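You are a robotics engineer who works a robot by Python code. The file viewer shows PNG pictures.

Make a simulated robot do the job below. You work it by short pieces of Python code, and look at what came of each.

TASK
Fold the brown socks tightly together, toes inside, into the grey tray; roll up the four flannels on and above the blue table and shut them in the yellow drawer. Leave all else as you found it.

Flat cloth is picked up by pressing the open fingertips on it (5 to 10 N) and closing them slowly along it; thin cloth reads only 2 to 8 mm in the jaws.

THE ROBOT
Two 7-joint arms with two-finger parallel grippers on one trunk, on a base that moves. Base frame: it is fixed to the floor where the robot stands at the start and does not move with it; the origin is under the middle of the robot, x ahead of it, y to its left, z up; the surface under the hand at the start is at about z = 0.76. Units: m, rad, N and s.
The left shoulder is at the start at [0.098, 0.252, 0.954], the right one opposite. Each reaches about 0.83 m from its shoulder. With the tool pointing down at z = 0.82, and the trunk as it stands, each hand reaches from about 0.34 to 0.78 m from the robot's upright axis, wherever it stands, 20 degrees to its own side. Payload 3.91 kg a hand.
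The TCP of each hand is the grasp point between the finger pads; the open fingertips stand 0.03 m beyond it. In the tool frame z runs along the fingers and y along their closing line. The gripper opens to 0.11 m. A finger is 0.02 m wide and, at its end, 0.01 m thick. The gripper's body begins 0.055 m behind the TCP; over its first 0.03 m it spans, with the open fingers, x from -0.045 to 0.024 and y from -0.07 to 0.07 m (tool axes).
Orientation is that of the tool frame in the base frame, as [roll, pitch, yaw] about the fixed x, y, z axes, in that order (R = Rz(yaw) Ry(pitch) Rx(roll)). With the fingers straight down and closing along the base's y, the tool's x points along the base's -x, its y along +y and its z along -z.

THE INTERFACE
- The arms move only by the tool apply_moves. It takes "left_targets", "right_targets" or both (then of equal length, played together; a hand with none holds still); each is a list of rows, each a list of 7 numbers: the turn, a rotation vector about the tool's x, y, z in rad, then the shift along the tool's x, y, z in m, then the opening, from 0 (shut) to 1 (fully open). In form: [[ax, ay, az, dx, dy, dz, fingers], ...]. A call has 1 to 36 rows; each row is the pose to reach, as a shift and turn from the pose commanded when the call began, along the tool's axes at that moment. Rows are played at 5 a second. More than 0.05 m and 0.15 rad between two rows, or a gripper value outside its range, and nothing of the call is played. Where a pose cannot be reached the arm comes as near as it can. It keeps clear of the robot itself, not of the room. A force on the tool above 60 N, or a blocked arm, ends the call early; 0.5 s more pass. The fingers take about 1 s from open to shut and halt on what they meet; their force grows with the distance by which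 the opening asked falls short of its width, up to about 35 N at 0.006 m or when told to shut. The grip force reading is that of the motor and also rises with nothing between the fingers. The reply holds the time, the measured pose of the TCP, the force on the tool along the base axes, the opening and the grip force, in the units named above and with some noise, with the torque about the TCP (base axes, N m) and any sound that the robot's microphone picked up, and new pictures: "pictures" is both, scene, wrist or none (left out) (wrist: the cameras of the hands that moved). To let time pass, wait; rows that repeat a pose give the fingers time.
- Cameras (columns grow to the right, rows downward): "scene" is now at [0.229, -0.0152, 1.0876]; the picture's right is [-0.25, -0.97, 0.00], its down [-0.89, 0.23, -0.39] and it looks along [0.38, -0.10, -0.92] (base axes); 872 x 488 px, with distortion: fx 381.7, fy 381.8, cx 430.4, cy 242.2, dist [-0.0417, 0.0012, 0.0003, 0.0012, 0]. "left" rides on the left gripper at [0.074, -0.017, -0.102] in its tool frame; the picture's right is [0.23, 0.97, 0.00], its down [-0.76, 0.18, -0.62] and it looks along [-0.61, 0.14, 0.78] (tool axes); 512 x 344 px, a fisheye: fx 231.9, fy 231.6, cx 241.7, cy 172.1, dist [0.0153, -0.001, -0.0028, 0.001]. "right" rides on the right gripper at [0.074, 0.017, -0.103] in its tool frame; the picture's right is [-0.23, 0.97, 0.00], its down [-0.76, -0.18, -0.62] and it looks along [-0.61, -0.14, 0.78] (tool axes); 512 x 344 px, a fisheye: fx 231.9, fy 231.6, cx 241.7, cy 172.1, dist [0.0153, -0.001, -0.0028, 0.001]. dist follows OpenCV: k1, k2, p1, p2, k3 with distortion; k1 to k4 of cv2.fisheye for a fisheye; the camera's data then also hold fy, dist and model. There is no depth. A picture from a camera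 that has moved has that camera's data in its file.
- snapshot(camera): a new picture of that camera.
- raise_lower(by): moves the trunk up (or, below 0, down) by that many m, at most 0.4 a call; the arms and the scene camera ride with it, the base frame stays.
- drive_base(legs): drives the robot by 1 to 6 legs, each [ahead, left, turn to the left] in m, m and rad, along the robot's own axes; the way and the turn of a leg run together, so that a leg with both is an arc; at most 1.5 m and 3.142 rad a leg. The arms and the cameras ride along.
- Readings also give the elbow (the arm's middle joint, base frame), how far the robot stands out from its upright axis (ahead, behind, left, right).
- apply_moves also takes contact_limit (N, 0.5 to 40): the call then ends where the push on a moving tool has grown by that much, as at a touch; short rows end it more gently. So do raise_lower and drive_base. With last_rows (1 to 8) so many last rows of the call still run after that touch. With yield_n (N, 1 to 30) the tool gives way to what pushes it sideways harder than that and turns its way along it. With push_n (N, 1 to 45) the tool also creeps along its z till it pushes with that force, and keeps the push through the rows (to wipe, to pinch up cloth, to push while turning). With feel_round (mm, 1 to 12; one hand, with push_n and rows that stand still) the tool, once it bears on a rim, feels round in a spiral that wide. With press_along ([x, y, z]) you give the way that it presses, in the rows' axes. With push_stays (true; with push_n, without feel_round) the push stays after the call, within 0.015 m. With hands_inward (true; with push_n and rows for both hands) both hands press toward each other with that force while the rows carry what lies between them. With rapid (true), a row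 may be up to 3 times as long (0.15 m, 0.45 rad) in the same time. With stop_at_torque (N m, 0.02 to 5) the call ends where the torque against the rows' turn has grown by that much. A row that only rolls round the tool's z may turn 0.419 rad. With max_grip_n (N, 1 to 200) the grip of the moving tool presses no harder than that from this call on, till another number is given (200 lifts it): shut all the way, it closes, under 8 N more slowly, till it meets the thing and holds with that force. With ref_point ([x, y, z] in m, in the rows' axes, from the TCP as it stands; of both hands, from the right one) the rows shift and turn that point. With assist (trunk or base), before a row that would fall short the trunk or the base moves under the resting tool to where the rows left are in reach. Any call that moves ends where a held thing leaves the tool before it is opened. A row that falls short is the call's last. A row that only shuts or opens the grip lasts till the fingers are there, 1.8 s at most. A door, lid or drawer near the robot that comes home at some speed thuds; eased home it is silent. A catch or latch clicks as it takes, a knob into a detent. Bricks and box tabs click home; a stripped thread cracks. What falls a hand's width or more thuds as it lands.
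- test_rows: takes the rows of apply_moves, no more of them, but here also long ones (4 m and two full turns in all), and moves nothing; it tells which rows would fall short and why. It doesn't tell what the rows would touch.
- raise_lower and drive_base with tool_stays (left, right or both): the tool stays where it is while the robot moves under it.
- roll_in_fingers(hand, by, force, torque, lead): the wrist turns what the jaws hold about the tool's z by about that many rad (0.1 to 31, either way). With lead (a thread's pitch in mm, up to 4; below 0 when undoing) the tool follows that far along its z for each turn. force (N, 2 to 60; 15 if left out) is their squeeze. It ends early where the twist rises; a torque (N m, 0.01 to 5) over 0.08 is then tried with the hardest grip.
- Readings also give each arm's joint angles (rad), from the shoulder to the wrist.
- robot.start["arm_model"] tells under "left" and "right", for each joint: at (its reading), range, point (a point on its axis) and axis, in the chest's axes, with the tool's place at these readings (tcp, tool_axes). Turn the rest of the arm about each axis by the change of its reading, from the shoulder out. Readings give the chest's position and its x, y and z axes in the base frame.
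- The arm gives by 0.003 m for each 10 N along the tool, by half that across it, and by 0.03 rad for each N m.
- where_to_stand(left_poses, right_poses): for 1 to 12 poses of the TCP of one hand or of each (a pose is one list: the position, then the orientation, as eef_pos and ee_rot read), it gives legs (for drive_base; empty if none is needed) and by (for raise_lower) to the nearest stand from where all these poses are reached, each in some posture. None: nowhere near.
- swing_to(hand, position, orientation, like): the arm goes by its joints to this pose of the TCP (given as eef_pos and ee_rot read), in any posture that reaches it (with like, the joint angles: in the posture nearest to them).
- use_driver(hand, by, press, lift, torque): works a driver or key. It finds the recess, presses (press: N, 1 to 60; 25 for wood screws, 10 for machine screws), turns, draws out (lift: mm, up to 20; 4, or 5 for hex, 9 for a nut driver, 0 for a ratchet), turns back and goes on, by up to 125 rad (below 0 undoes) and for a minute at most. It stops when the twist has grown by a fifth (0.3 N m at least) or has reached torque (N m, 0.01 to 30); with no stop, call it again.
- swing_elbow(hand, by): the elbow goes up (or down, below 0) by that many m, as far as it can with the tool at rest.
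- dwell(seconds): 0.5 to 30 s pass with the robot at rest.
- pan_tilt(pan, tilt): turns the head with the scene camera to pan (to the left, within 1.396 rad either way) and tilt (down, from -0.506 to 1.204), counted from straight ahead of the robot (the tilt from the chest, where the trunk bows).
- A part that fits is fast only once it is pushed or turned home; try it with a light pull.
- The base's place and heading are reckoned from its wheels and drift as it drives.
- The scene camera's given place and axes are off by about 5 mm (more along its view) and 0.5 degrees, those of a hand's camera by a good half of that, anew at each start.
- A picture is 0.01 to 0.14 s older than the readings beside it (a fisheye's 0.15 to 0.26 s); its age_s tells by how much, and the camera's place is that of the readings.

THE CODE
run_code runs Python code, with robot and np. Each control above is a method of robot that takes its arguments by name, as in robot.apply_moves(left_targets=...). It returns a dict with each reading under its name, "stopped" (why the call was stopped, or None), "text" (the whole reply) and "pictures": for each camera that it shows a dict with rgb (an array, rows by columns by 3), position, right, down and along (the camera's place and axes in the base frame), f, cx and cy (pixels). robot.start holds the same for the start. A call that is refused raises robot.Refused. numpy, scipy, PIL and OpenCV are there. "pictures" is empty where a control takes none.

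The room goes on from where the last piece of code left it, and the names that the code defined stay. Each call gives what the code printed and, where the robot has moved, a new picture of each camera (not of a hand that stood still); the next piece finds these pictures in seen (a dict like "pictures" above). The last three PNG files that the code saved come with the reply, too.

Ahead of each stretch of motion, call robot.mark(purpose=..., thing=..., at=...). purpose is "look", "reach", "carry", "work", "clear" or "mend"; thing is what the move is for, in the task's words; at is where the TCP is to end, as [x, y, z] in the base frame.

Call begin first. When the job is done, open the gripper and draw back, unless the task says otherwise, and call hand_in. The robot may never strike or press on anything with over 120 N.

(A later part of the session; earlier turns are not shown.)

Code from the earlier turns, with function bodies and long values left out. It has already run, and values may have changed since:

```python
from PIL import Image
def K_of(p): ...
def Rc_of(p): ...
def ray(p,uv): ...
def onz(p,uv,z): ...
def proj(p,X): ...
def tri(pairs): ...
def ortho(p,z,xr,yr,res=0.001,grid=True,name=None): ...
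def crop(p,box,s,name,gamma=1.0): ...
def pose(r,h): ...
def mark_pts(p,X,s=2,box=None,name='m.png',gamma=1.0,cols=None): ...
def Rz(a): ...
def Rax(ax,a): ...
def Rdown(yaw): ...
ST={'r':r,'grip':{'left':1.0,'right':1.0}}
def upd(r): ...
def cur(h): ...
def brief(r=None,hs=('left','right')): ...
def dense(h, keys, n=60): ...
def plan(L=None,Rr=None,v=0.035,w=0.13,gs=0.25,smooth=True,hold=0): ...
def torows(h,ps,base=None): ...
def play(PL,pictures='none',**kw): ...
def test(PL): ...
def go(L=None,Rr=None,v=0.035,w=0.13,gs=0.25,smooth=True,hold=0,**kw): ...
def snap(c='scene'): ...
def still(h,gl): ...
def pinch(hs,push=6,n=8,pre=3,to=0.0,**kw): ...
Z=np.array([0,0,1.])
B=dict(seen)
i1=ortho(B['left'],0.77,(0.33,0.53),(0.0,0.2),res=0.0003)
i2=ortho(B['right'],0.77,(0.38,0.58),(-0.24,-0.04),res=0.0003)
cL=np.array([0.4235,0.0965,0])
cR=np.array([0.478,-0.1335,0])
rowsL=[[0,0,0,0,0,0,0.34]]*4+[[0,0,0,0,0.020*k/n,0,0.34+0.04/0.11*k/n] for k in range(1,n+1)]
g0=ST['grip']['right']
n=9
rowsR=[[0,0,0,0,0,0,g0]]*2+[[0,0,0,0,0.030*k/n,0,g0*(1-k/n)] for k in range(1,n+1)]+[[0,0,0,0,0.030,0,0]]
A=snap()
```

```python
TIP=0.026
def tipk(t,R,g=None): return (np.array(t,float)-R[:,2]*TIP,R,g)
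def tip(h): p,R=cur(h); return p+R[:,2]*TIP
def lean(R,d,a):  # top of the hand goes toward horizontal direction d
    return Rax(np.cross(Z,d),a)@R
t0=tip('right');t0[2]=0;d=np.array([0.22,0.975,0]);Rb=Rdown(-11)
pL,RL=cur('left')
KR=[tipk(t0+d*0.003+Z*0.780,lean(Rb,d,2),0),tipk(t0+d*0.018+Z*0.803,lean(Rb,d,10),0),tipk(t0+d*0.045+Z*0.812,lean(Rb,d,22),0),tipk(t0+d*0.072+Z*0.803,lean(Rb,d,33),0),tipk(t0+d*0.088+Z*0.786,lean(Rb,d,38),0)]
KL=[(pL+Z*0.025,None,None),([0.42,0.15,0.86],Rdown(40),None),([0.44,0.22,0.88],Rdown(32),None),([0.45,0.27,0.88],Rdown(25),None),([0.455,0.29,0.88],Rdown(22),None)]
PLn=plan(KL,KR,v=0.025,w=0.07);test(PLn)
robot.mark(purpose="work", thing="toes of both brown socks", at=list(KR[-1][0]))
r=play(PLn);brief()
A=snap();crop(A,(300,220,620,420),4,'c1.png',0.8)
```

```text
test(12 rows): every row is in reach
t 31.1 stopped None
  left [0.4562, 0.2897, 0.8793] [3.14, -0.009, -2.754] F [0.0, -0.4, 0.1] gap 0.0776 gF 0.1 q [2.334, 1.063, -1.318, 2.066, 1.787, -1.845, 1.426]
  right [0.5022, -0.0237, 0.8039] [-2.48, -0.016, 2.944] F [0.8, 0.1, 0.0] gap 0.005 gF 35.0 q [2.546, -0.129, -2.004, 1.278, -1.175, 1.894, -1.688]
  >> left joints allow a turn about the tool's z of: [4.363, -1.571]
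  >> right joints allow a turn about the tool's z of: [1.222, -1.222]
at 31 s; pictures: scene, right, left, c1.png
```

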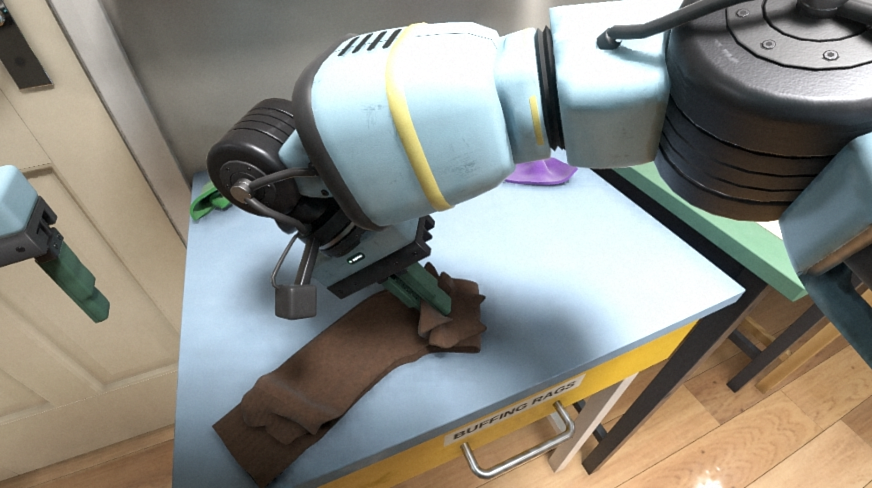

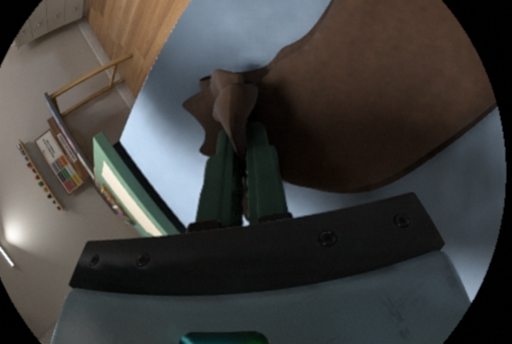

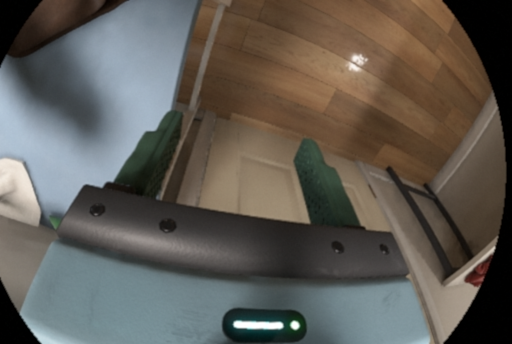

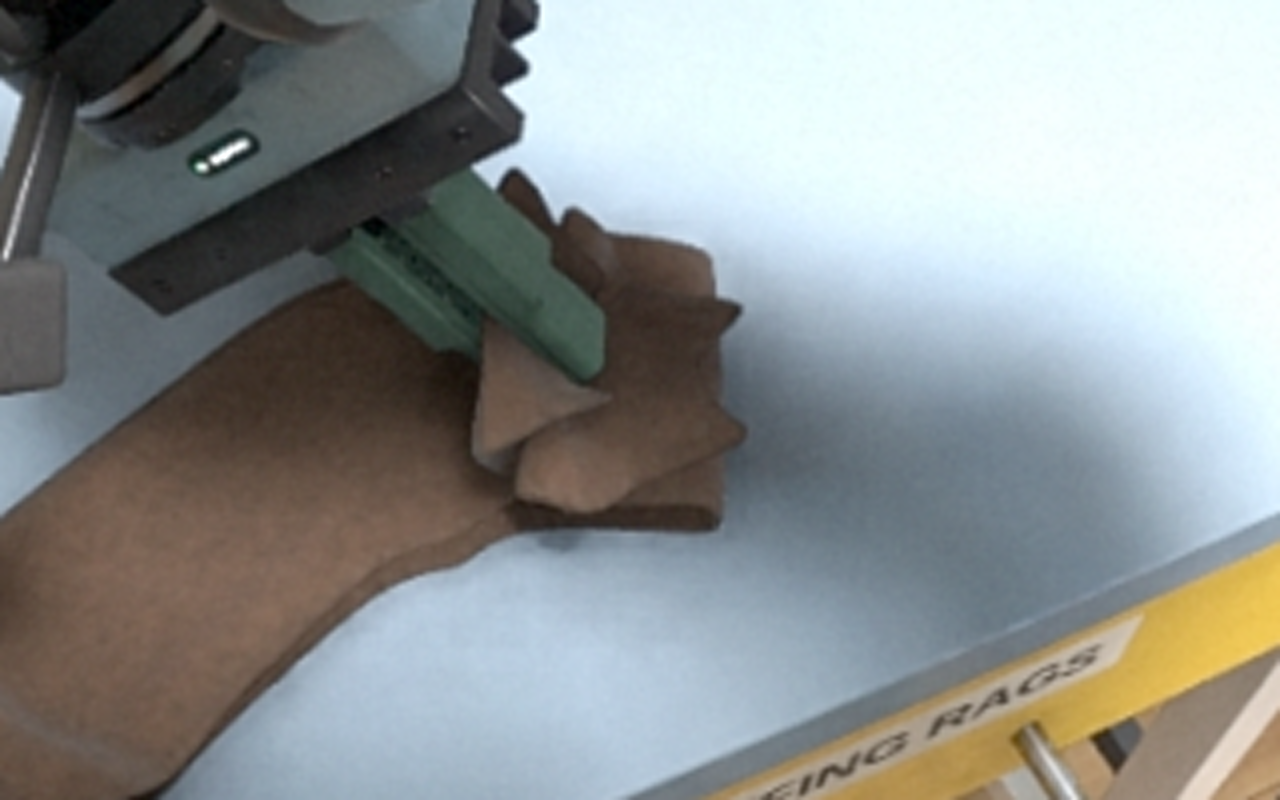

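```python
t1=tip('right');R1=cur('right')[1]
robot.mark(purpose="clear", thing="toes of both brown socks", at=[0.48,-0.10,0.84])
KR=[tipk(t1+d*0.008+Z*0.001,R1,0.16),tipk(t1+d*0.03+Z*0.035,lean(Rb,d,32),0.25),tipk(t1+d*0.01+Z*0.06,lean(Rb,d,10),0.4),tipk(t1-d*0.05+Z*0.045,lean(Rb,d,-28),0.45)]
r=go(None,KR,v=0.02,w=0.11,gs=0.1);brief(hs=['right'])
A=snap();crop(A,(300,220,620,420),4,'c1.png',0.8)
ortho(A,0.772,(0.33,0.63),(-0.20,0.2),res=0.0004,name='o1.png')
```

```text
t 34.6 stopped None
  right [0.4853, -0.1002, 0.8514] [2.656, 0.014, 2.943] F [-0.3, 0.3, 0.4] gap 0.0493 gF 0.0 q [2.513, 0.799, -1.684, 2.07, -1.318, 1.07, -1.7]
  >> right joints allow a turn about the tool's z of: [4.887, -1.222]
at 35 s; pictures: scene, right, c1.png, o1.png
```

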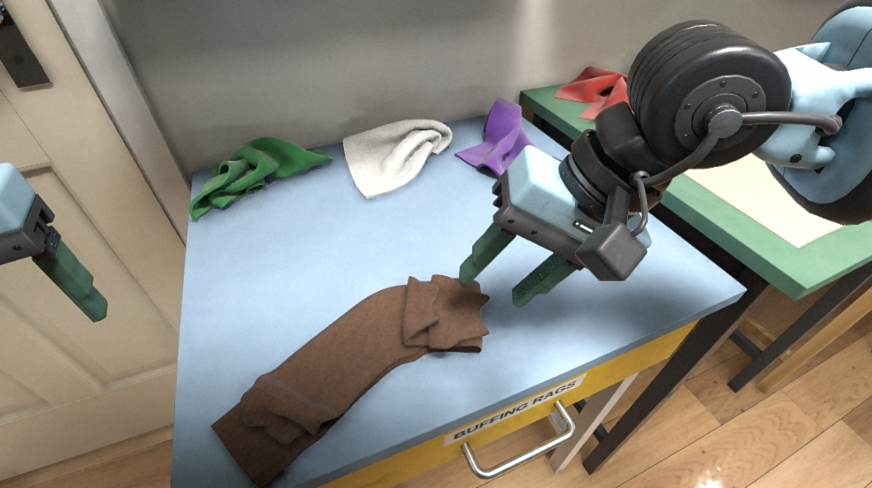

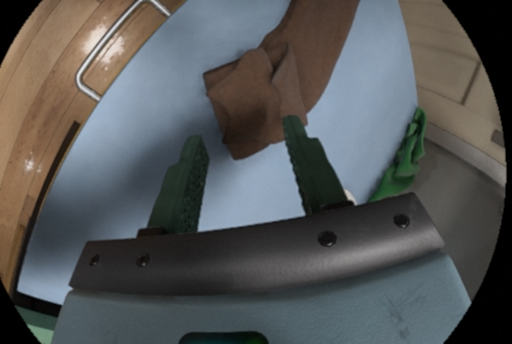

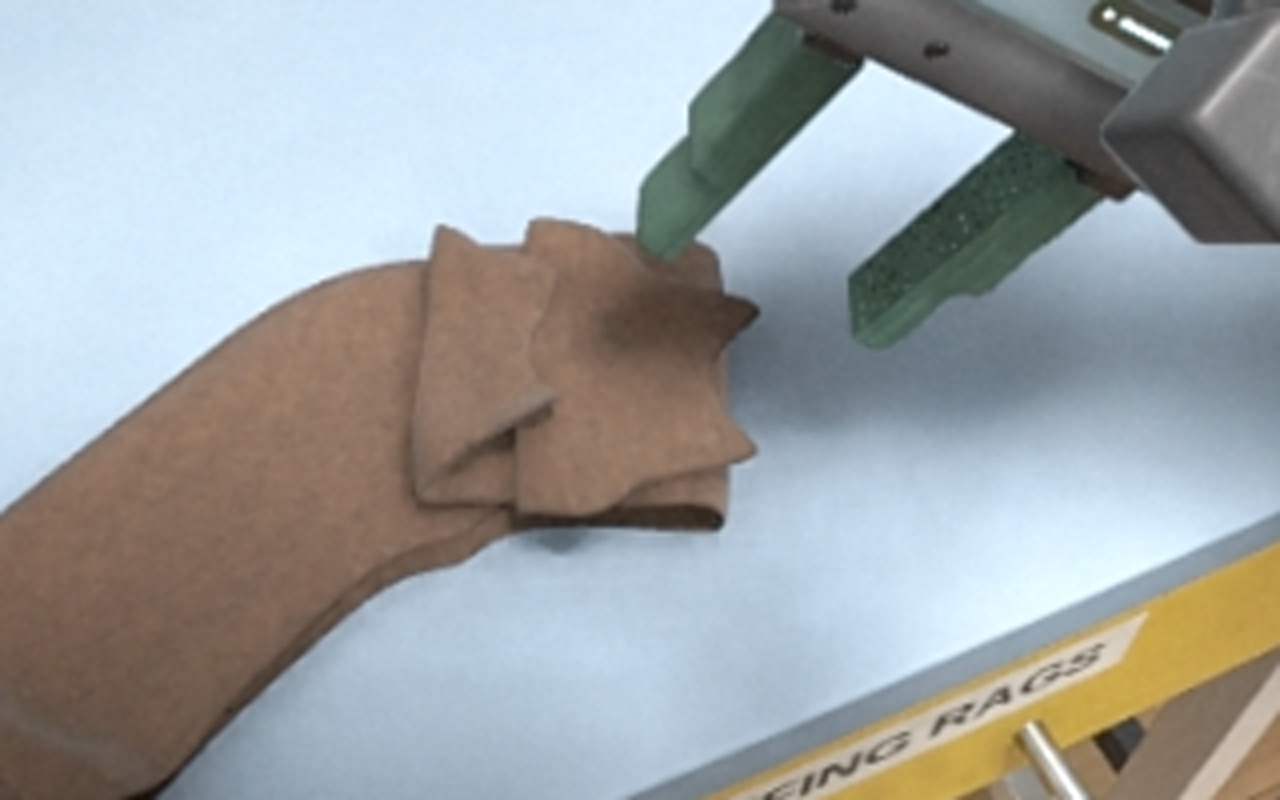

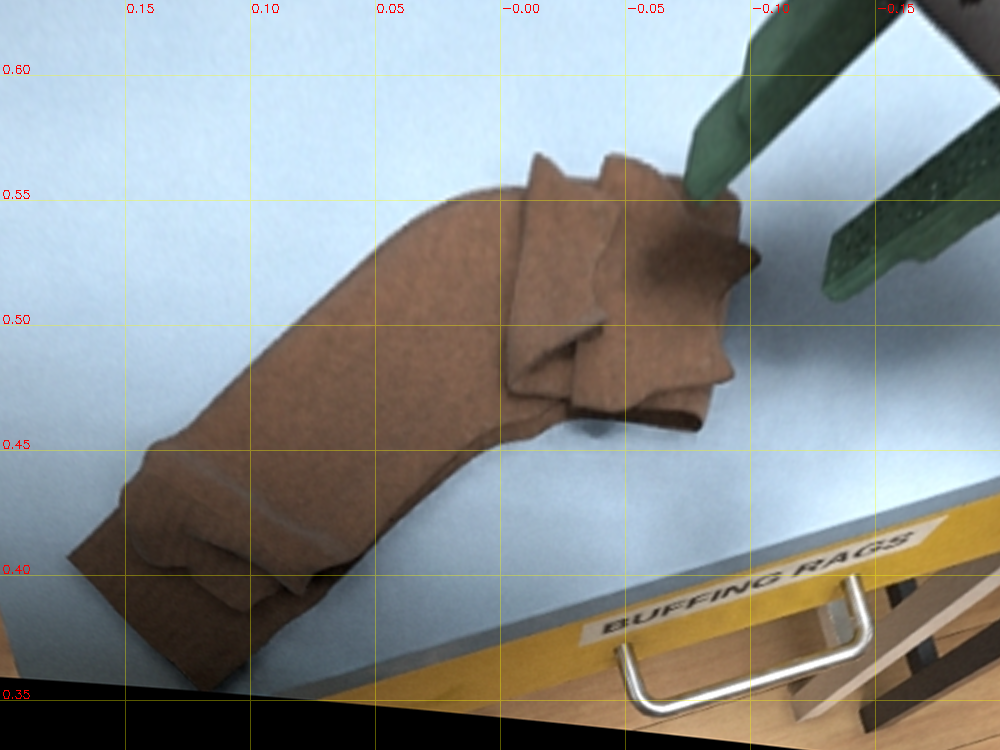

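```python
c=onz(seen['right'],[(204,76),(235,160)],0.769);print(c)
f=c.mean(0);f[2]=0;d=np.array([0.16,0.987,0]);Rb=Rdown(-9)
G=f+d*0.012;print(G)
robot.mark(purpose="reach", thing="folded end of the brown socks", at=list(G+Z*0.793))
R2=lean(Rb,d,-8)
r=go(None,[tipk(G+Z*0.795,R2,0.38),tipk(G+Z*0.771,R2,0.38)],v=0.016,w=0.09,gs=0.1)
g0=0.38;n=7
rowsR=[[0,0,0,0,0,0,g0]]*4+[[0,0,0,0,0.012*k/n,0,g0*(1-k/n)] for k in range(1,n+1)]+[[0,0,0,0,0.012,0,0]]*2
r=upd(robot.apply_moves(right_targets=rowsR,push_n=6));ST['grip']['right']=0
brief(hs=['right'])
A=snap();crop(A,(300,220,620,420),4,'c1.png',0.8)
```

```text
[[ 0.4564 -0.0763  0.769 ]
 [ 0.5444 -0.0894  0.769 ]]
[ 0.5023 -0.071   0.    ]
t 39.2 stopped None
  right [0.5033, -0.0618, 0.7963] [3.004, 0.002, 2.986] F [-0.2, -1.8, 6.2] gap 0.0078 gF 24.8 q [2.505, 0.468, -1.803, 1.845, -1.358, 1.265, -1.656]
  >> right joints allow a turn about the tool's z of: [4.887, -1.222]
at 39 s; pictures: scene, right, c1.png
```

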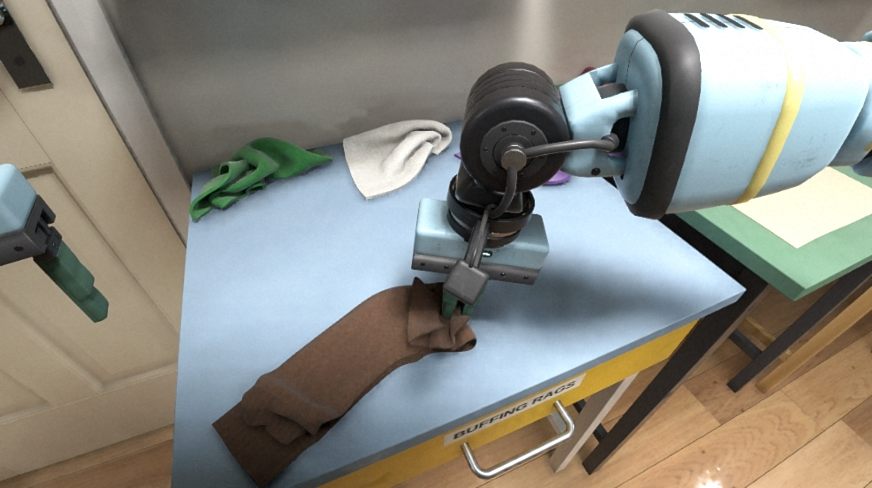

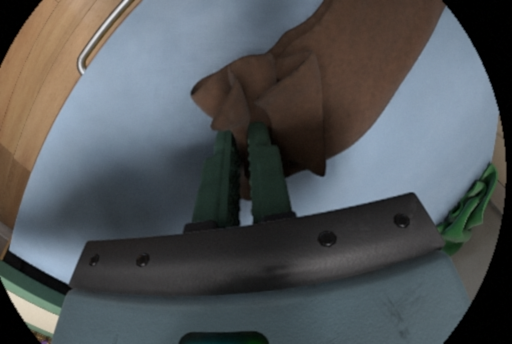

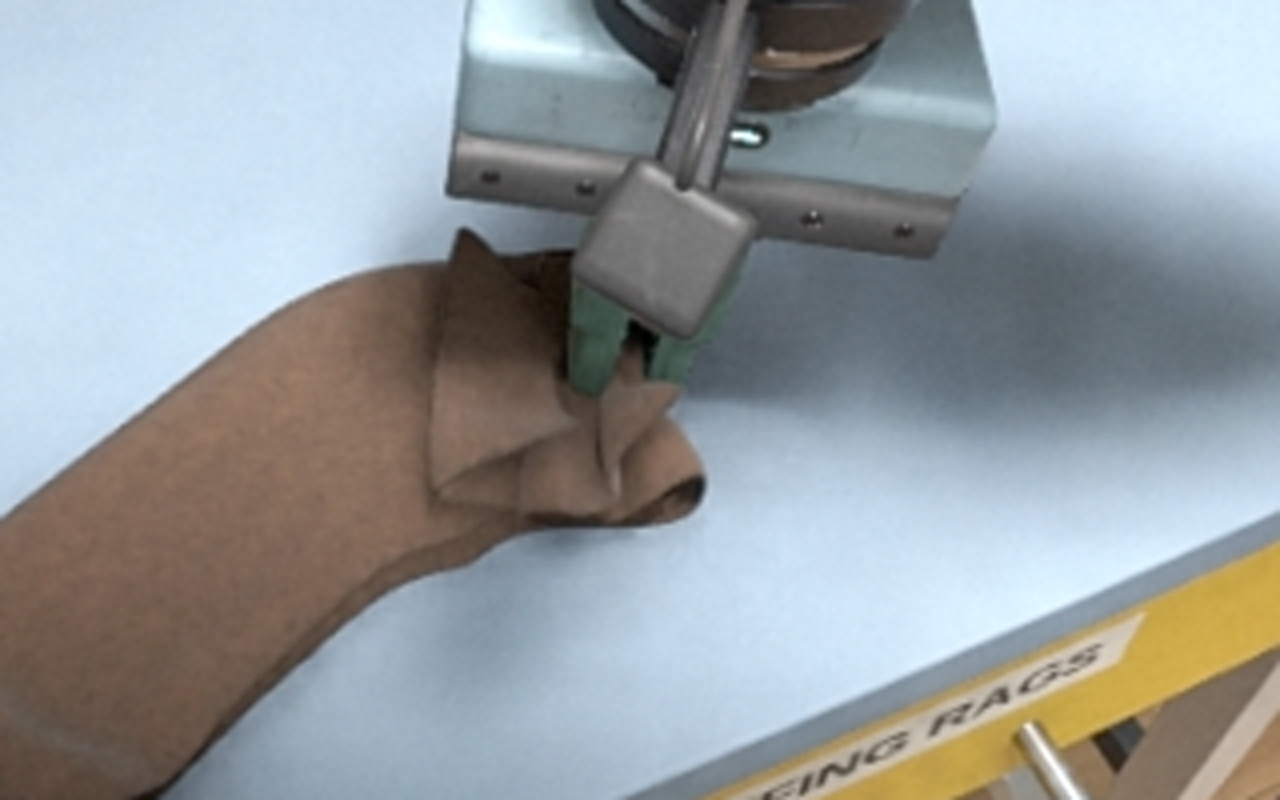

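```python
t0=tip('right');t0[2]=0;nn=np.array([-0.272,0.962,0]);Hh=t0+nn*0.057
KR=[]
for a,ln in((25,-4),(55,3),(90,11),(125,19),(158,26)):
    yaw=-9+49*(1-np.cos(np.radians(a)))/(1-np.cos(np.radians(158)))
    dd=Rz(yaw)@np.array([0,1.,0])
    KR.append(tipk(Hh-nn*0.058*np.cos(np.radians(a))+Z*(0.767+0.058*np.sin(np.radians(a))),lean(Rdown(yaw),dd,ln),0))
PLn=plan(None,KR,v=0.016,w=0.09);t=test(PLn);print(KR[-1][0])
```

```text
test(14 rows): every row is in reach
[0.4664 0.057  0.8121]
at 40 s; pictures: scene
```

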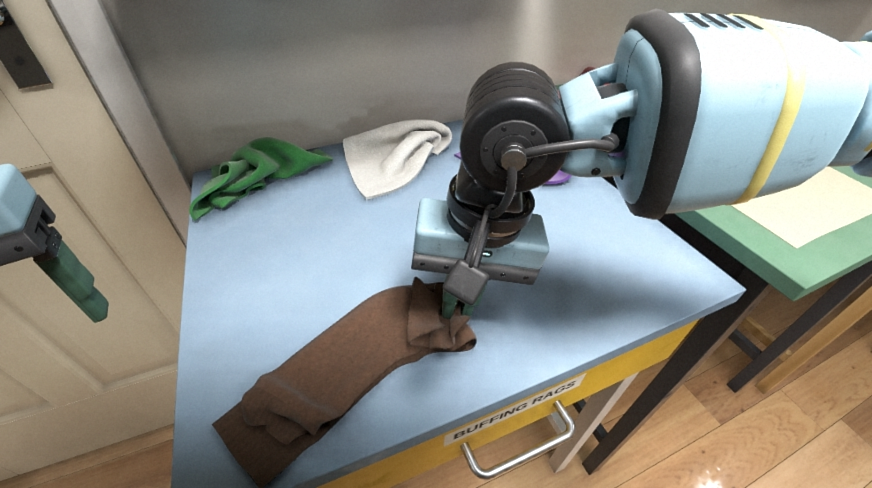

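```python
robot.mark(purpose="work", thing="brown socks", at=list(KR[-1][0]))
r=play(PLn);brief(hs=['right'])
```

```text
t 43.3 stopped None
  right [0.4666, 0.0569, 0.8101] [-2.693, -0.003, -2.442] F [0.1, 0.2, -0.2] gap 0.0076 gF 23.2 q [2.613, -0.143, -1.845, 1.6, -1.449, 1.621, -2.178]
  >> right joints allow a turn about the tool's z of: [3.316, -0.698]
at 43 s; pictures: scene, right
```

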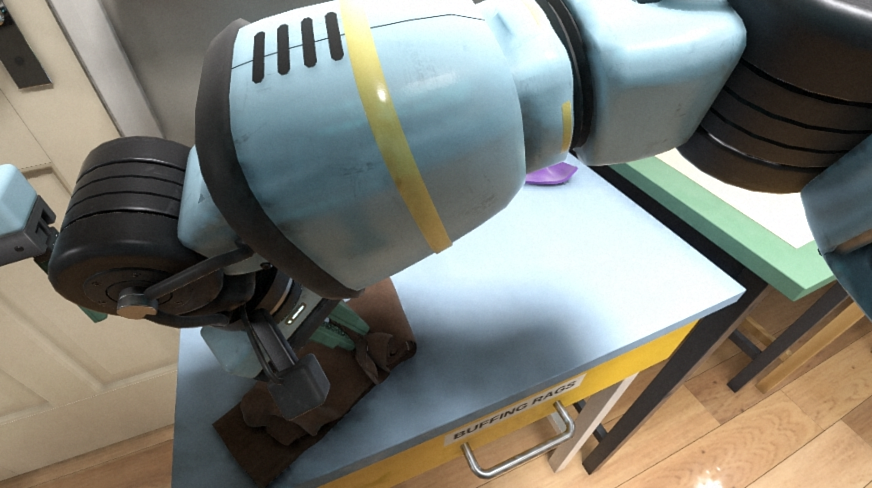

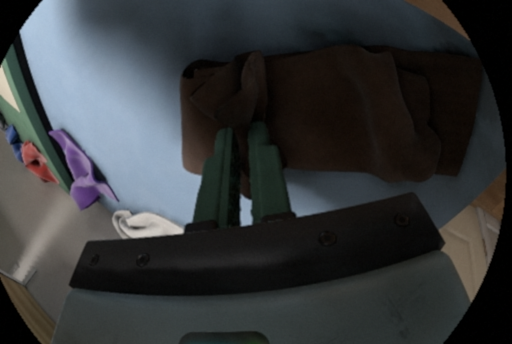

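```python
t1=tip('right');R1=cur('right')[1];l=np.array([-0.643,0.766,0])
robot.mark(purpose="clear", thing="brown socks", at=[0.50,-0.17,0.87])
r=go(None,[tipk(t1+l*0.010-Z*0.002,R1,0.17),tipk(t1+l*0.032+Z*0.03,R1,0.25)],v=0.015,gs=0.08)
KR=[([0.47,0.02,0.88],lean(Rdown(25),l,10),0.5),([0.50,-0.17,0.87],Rdown(10),0.6)]
KL=[([0.45,0.28,0.88],Rdown(25),0.7),([0.385,0.16,0.85],Rdown(41),0.5)]
r=go(KL,KR,v=0.035,w=0.12);brief()
A=snap();crop(A,(200,250,480,488),4,'c1.png',0.7)
i1=ortho(seen['left'] if False else snap('left'),0.768,(0.32,0.60),(-0.06,0.22),res=0.0004);i2=ortho(A,0.770,(0.32,0.60),(-0.06,0.22),res=0.0004)
Image.fromarray((255*(np.hstack([i1,i2])/255.)**0.6).astype(np.uint8)).save('o1.png')
```

```text
t 48.4 stopped None
  left [0.3842, 0.1602, 0.8495] [-3.141, 0.005, -2.429] F [0.1, -0.1, -0.2] gap 0.0563 gF 0.2 q [2.33, 0.768, -1.361, 2.318, 1.805, -1.73, 2.286]
  right [0.4998, -0.1706, 0.8702] [-3.14, -0.002, -2.969] F [0.1, 0.1, -0.1] gap 0.0666 gF 0.0 q [2.478, 0.702, -1.553, 1.89, -1.34, 1.679, -2.112]
  >> left joints allow a turn about the tool's z of: [5.236, -0.698]
  >> right joints allow a turn about the tool's z of: [5.236, -0.873]
at 48 s; pictures: scene, right, left, c1.png, o1.png
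```

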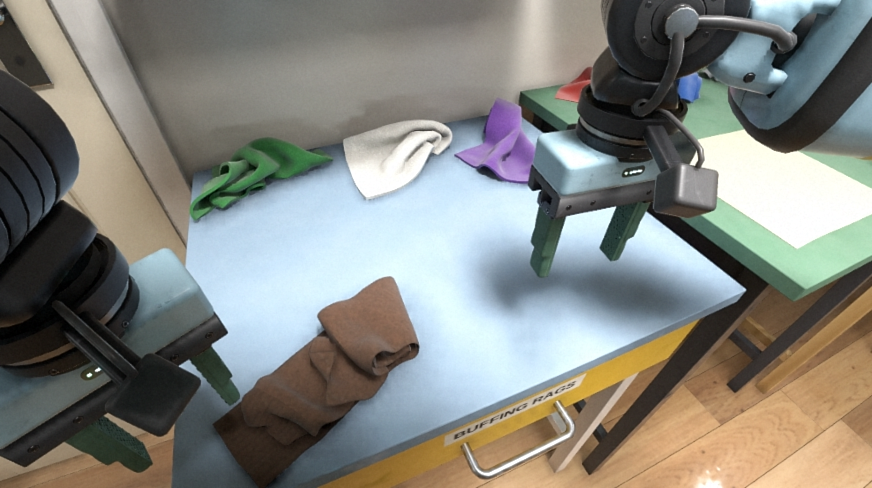

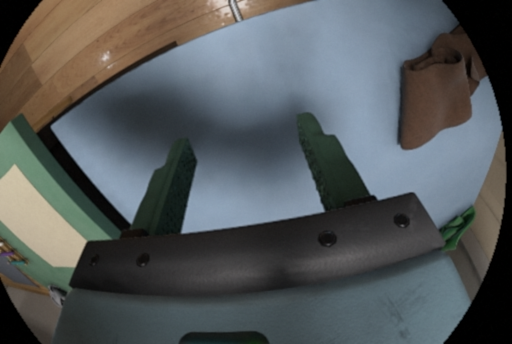

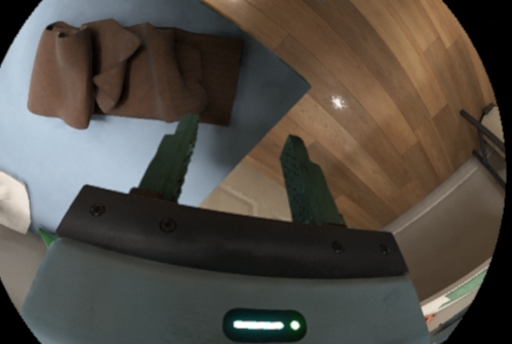

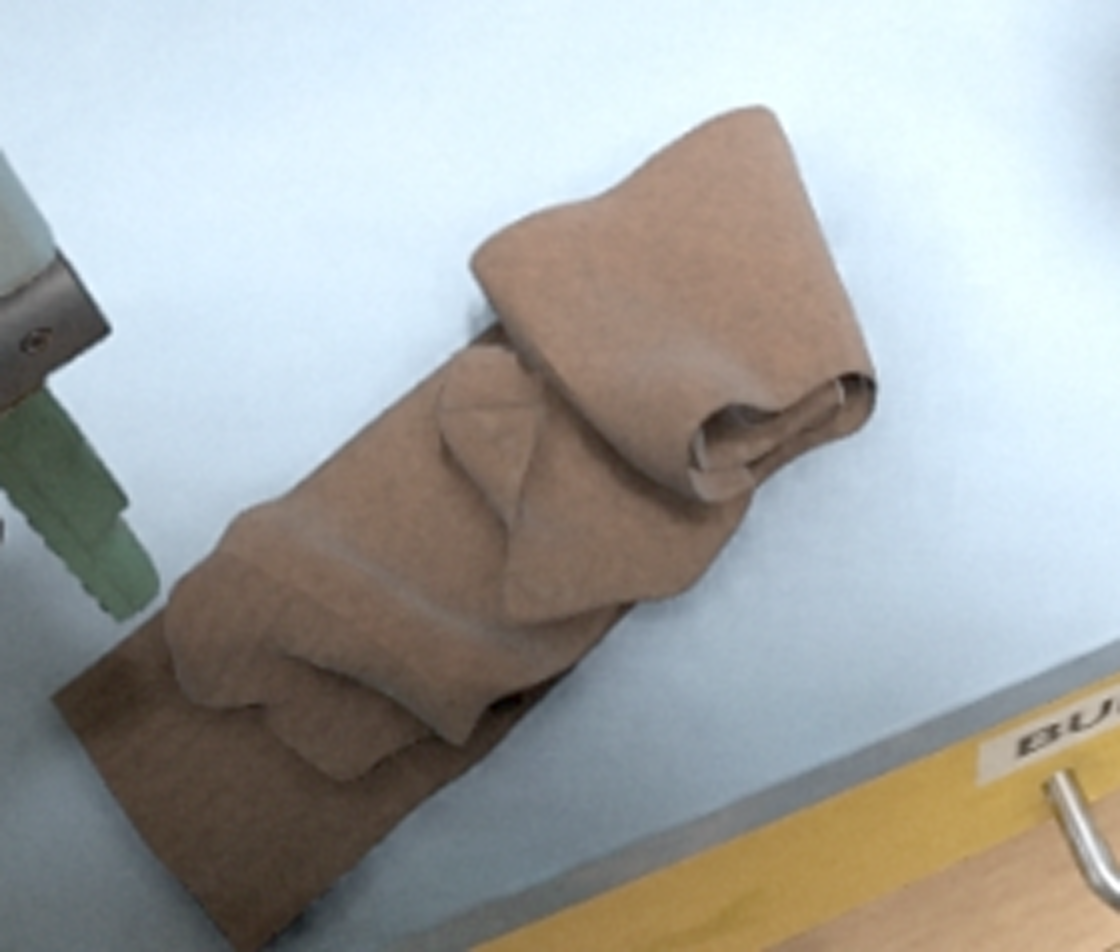

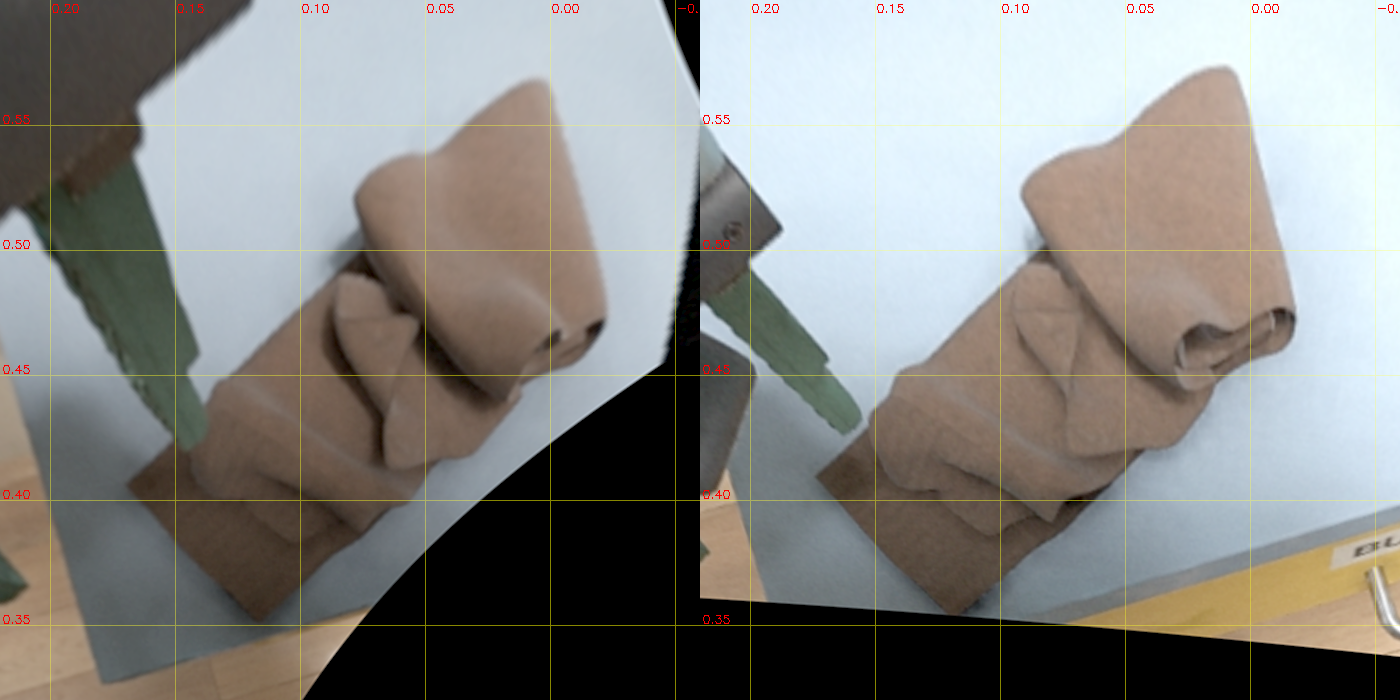

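```python
def pinch_shift(hs,dy,push=6,n=7,pre=4,post=2):
    a={}
    for h in hs:
        g0=ST['grip'][h];s=dy[h] if isinstance(dy,dict) else dy
        a[h+'_targets']=[[0,0,0,0,0,0,g0]]*pre+[[0,0,0,0,s*k/n,0,g0*(1-k/n)] for k in range(1,n+1)]+[[0,0,0,0,s,0,0]]*post
    r=upd(robot.apply_moves(**a,push_n=push))
    for h in hs: ST['grip'][h]=0
    return r
f=np.array([0.508,-0.006,0]);yaw=16;d=Rz(yaw)@np.array([0,1.,0]);R2=lean(Rdown(yaw),d,-8)
G=f+d*0.010
robot.mark(purpose="reach", thing="folded end of the brown socks", at=list(G+Z*0.796))
r=go([([0.46,0.06,0.86],Rdown(27),0.42),tipk(G+Z*0.805,R2,0.38),tipk(G+Z*0.773,R2,0.38)],None,v=0.022,w=0.09,gs=0.1)
r=pinch_shift(['left'],0.011)
brief(hs=['left'])
```

```text
t 54.1 stopped None
  left [0.503, 0.0104, 0.7988] [3.002, 0.003, -2.864] F [0.3, -1.7, 5.4] gap 0.0067 gF 9.2 q [2.307, 0.182, -1.559, 1.585, 1.651, -1.733, 1.682]
  >> left joints allow a turn about the tool's z of: [4.538, -1.222]
at 54 s; pictures: scene, left
```

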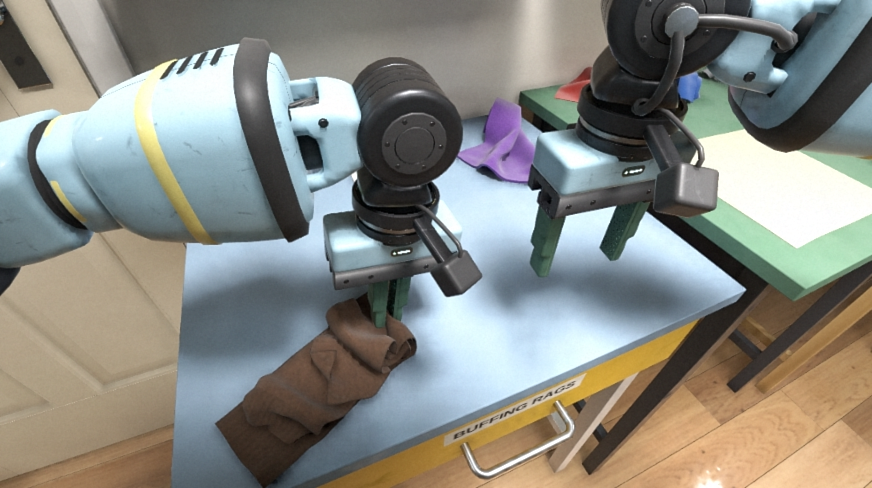

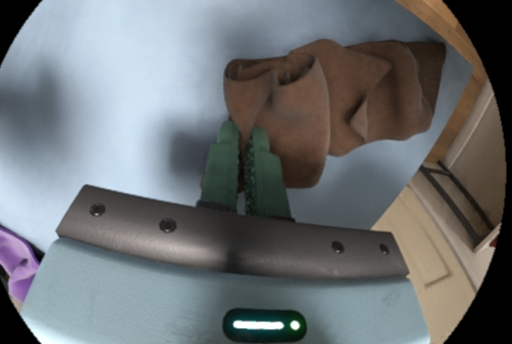

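```python
t0=tip('left');t0[2]=0;nn=np.array([-0.66,0.751,0]);rad=0.047;Hh=t0+nn*rad
KL=[]
for a,ln in((25,-3),(55,6),(90,17),(125,28),(153,38)):
    yaw=16+42*(1-np.cos(np.radians(a)))/(1-np.cos(np.radians(153)))
    dd=Rz(yaw)@np.array([0,1.,0])
    KL.append(tipk(Hh-nn*rad*np.cos(np.radians(a))+Z*(0.771+rad*np.sin(np.radians(a))),lean(Rdown(yaw),dd,ln),0))
PLn=plan(KL,None,v=0.016,w=0.09);t=test(PLn)
if 'every row' in t['text']:
    robot.mark(purpose="work", thing="brown socks", at=list(KL[-1][0]))
    r=play(PLn);brief(hs=['left'])
```

```text
test(14 rows): every row is in reach
t 57.6 stopped None
  left [0.4317, 0.0893, 0.8107] [-2.484, -0.003, -2.128] F [0.1, -0.2, 0.6] gap 0.0059 gF 6.6 q [2.152, 0.752, -1.457, 2.512, 0.963, -1.412, 2.796]
  >> left joints allow a turn about the tool's z of: [0.0, 0.0]
at 58 s; pictures: scene, left
```

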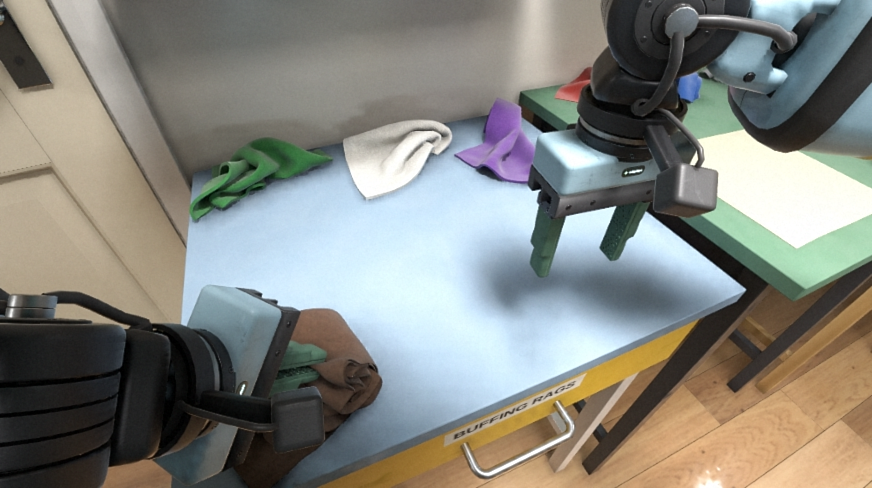

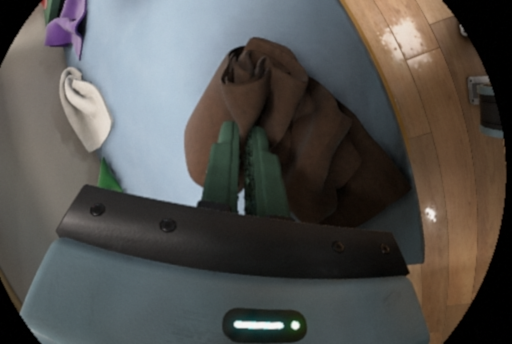

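```python
t1=tip('left');R1=cur('left')[1];l=Rz(58)@np.array([0,1.,0])
robot.mark(purpose="clear", thing="brown socks", at=[0.43,0.12,0.865])
r=go([tipk(t1+l*0.002+Z*0.004,R1,0.2),tipk(t1+l*0.018+Z*0.03,lean(Rdown(55),l,28),0.3),([0.425,0.115,0.865],Rdown(45),0.6)],None,v=0.016,gs=0.09,w=0.11)
brief(hs=['left'])
A=snap();B=snap('left');crop(B,(60,0,360,200),4,'c1.png',0.6)
i1=ortho(B,0.772,(0.32,0.60),(-0.06,0.22),res=0.0004);i2=ortho(A,0.775,(0.32,0.60),(-0.06,0.22),res=0.0004)
Image.fromarray((255*(np.hstack([i1,i2])/255.)**0.6).astype(np.uint8)).save('o1.png')
```

```text
t 58.4 stopped None
  left [0.4317, 0.0892, 0.8109] [-2.484, -0.002, -2.129] F [0.0, -0.2, 0.2] gap 0.0129 gF 0.3 q [2.152, 0.75, -1.457, 2.512, 0.965, -1.412, 2.796]
  >> left hand out of reach, approached as far as the arm can: row 2 (row 2: joint 4 at its end (1 is at the shoulder); short by 0.003 m and 0.0 rad)
  >> left joints allow a turn about the tool's z of: [6.109, -0.698]
at 58 s; pictures: scene, left, c1.png, o1.png
```

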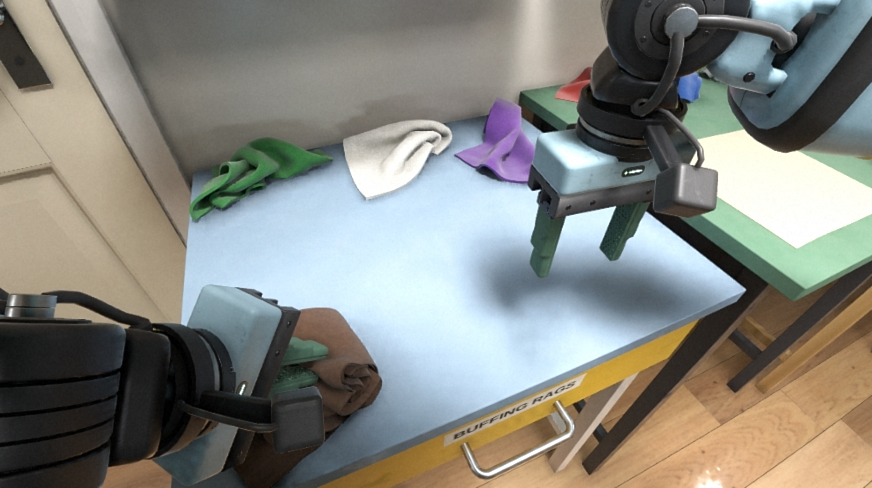

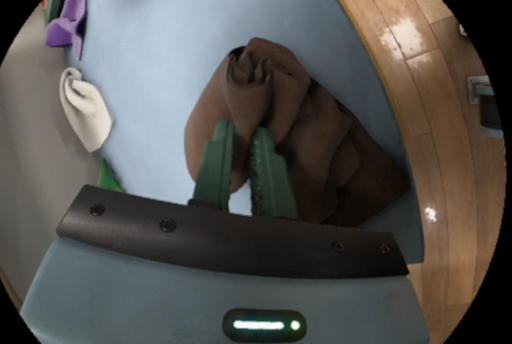

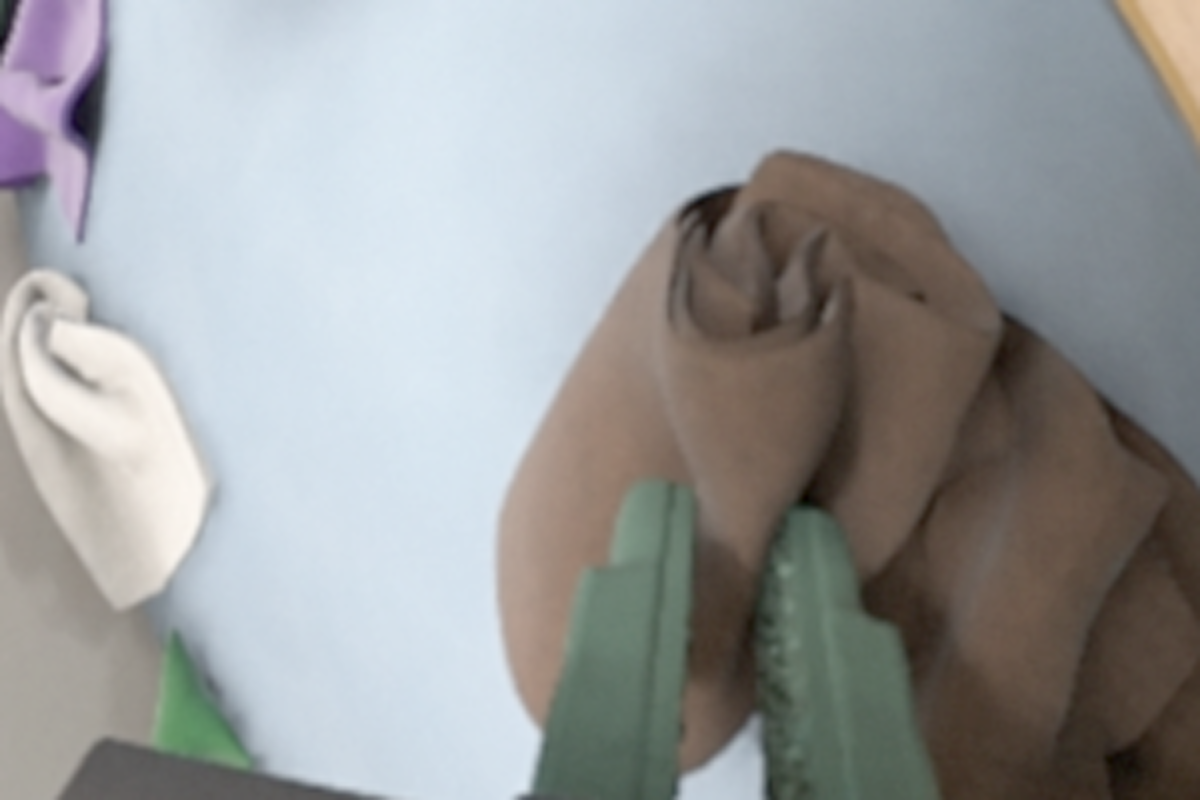

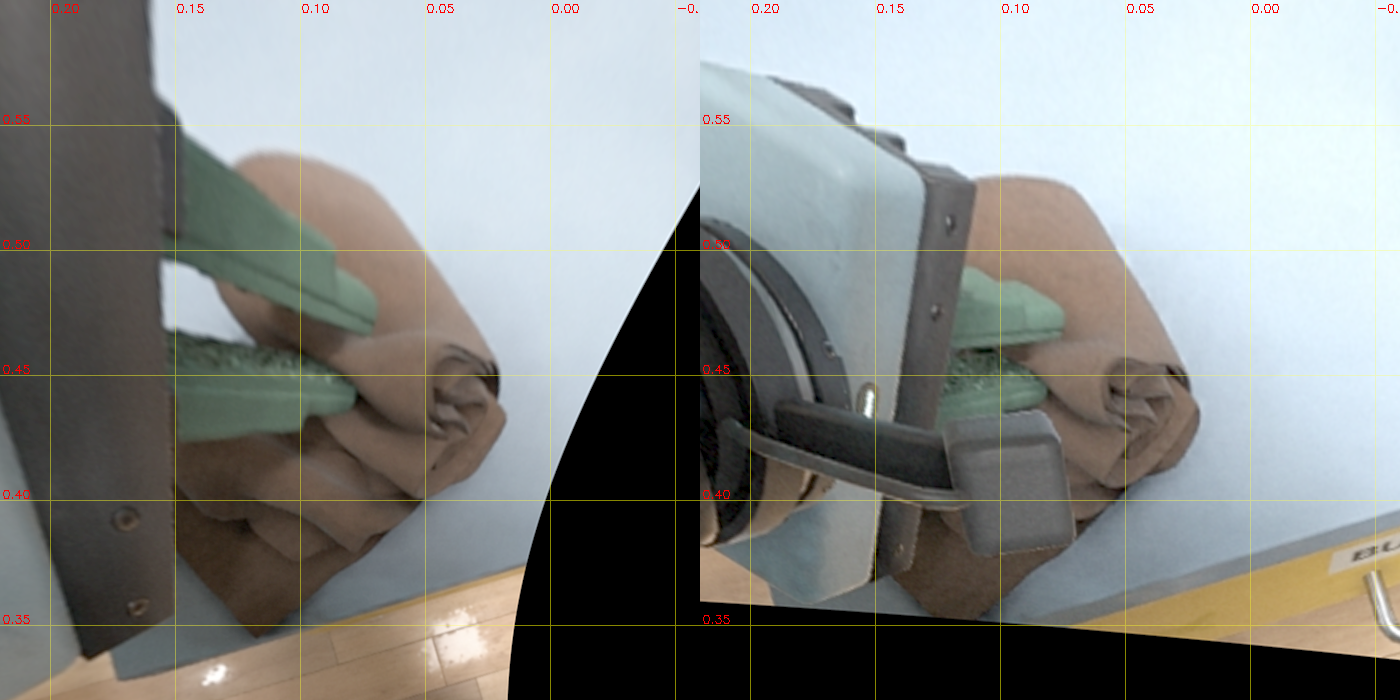

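```python
def play(PL,pictures='none',check=True,**kw):
    n=len(next(iter(PL.values())));k=int(np.ceil(n/36));sz=int(np.ceil(n/k))
    if check:
        idx=np.unique(np.round(np.linspace(0,n-1,min(n,36))).astype(int))
        t=robot.test_rows(**{h+'_targets':torows(h,[ps[i] for i in idx]) for h,ps in PL.items()})
        if not t['text'].startswith('every row is in reach'): raise RuntimeError('not played (%d rows): '%n+t['text'])
    for i in range(0,n,sz):
        a={h+'_targets':torows(h,ps[i:i+sz]) for h,ps in PL.items()}
        if i+sz>=n and pictures!='none': a['pictures']=pictures
        r=upd(robot.apply_moves(**a,**kw))
        for h,ps in PL.items(): ST['grip'][h]=ps[i:i+sz][-1][2]
        if 'out of reach' in r['text']: brief(); raise RuntimeError('fell short')
        if r['stopped']:
            if 'contact_limit' in kw: break
            brief(); raise RuntimeError('stopped')
    return r
ST['grip']['left']=0.12
t1=tip('left')
r=go([tipk(t1+l*0.002+Z*0.005,lean(Rdown(58),l,33),0.22),tipk(t1+l*0.014+Z*0.03,lean(Rdown(55),l,20),0.3),([0.425,0.115,0.87],Rdown(45),0.6)],None,v=0.016,gs=0.09,w=0.11)
brief(hs=['left'])
A=snap();B=snap('left');crop(B,(60,0,360,200),4,'c1.png',0.6)
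i1=ortho(B,0.775,(0.32,0.60),(-0.06,0.22),res=0.0004);i2=ortho(A,0.778,(0.32,0.60),(-0.06,0.22),res=0.0004)
Image.fromarray((255*(np.hstack([i1,i2])/255.)**0.6).astype(np.uint8)).save('o1.png')
```

```text
t 60.5 stopped None
  left [0.4248, 0.1148, 0.87] [3.138, -0.003, -2.358] F [0.0, -0.3, -0.4] gap 0.0658 gF 0.1 q [2.363, 0.597, -1.367, 2.101, 1.808, -1.752, 2.323]
  >> left joints allow a turn about the tool's z of: [5.236, -0.698]
at 60 s; pictures: scene, left, c1.png, o1.png
```

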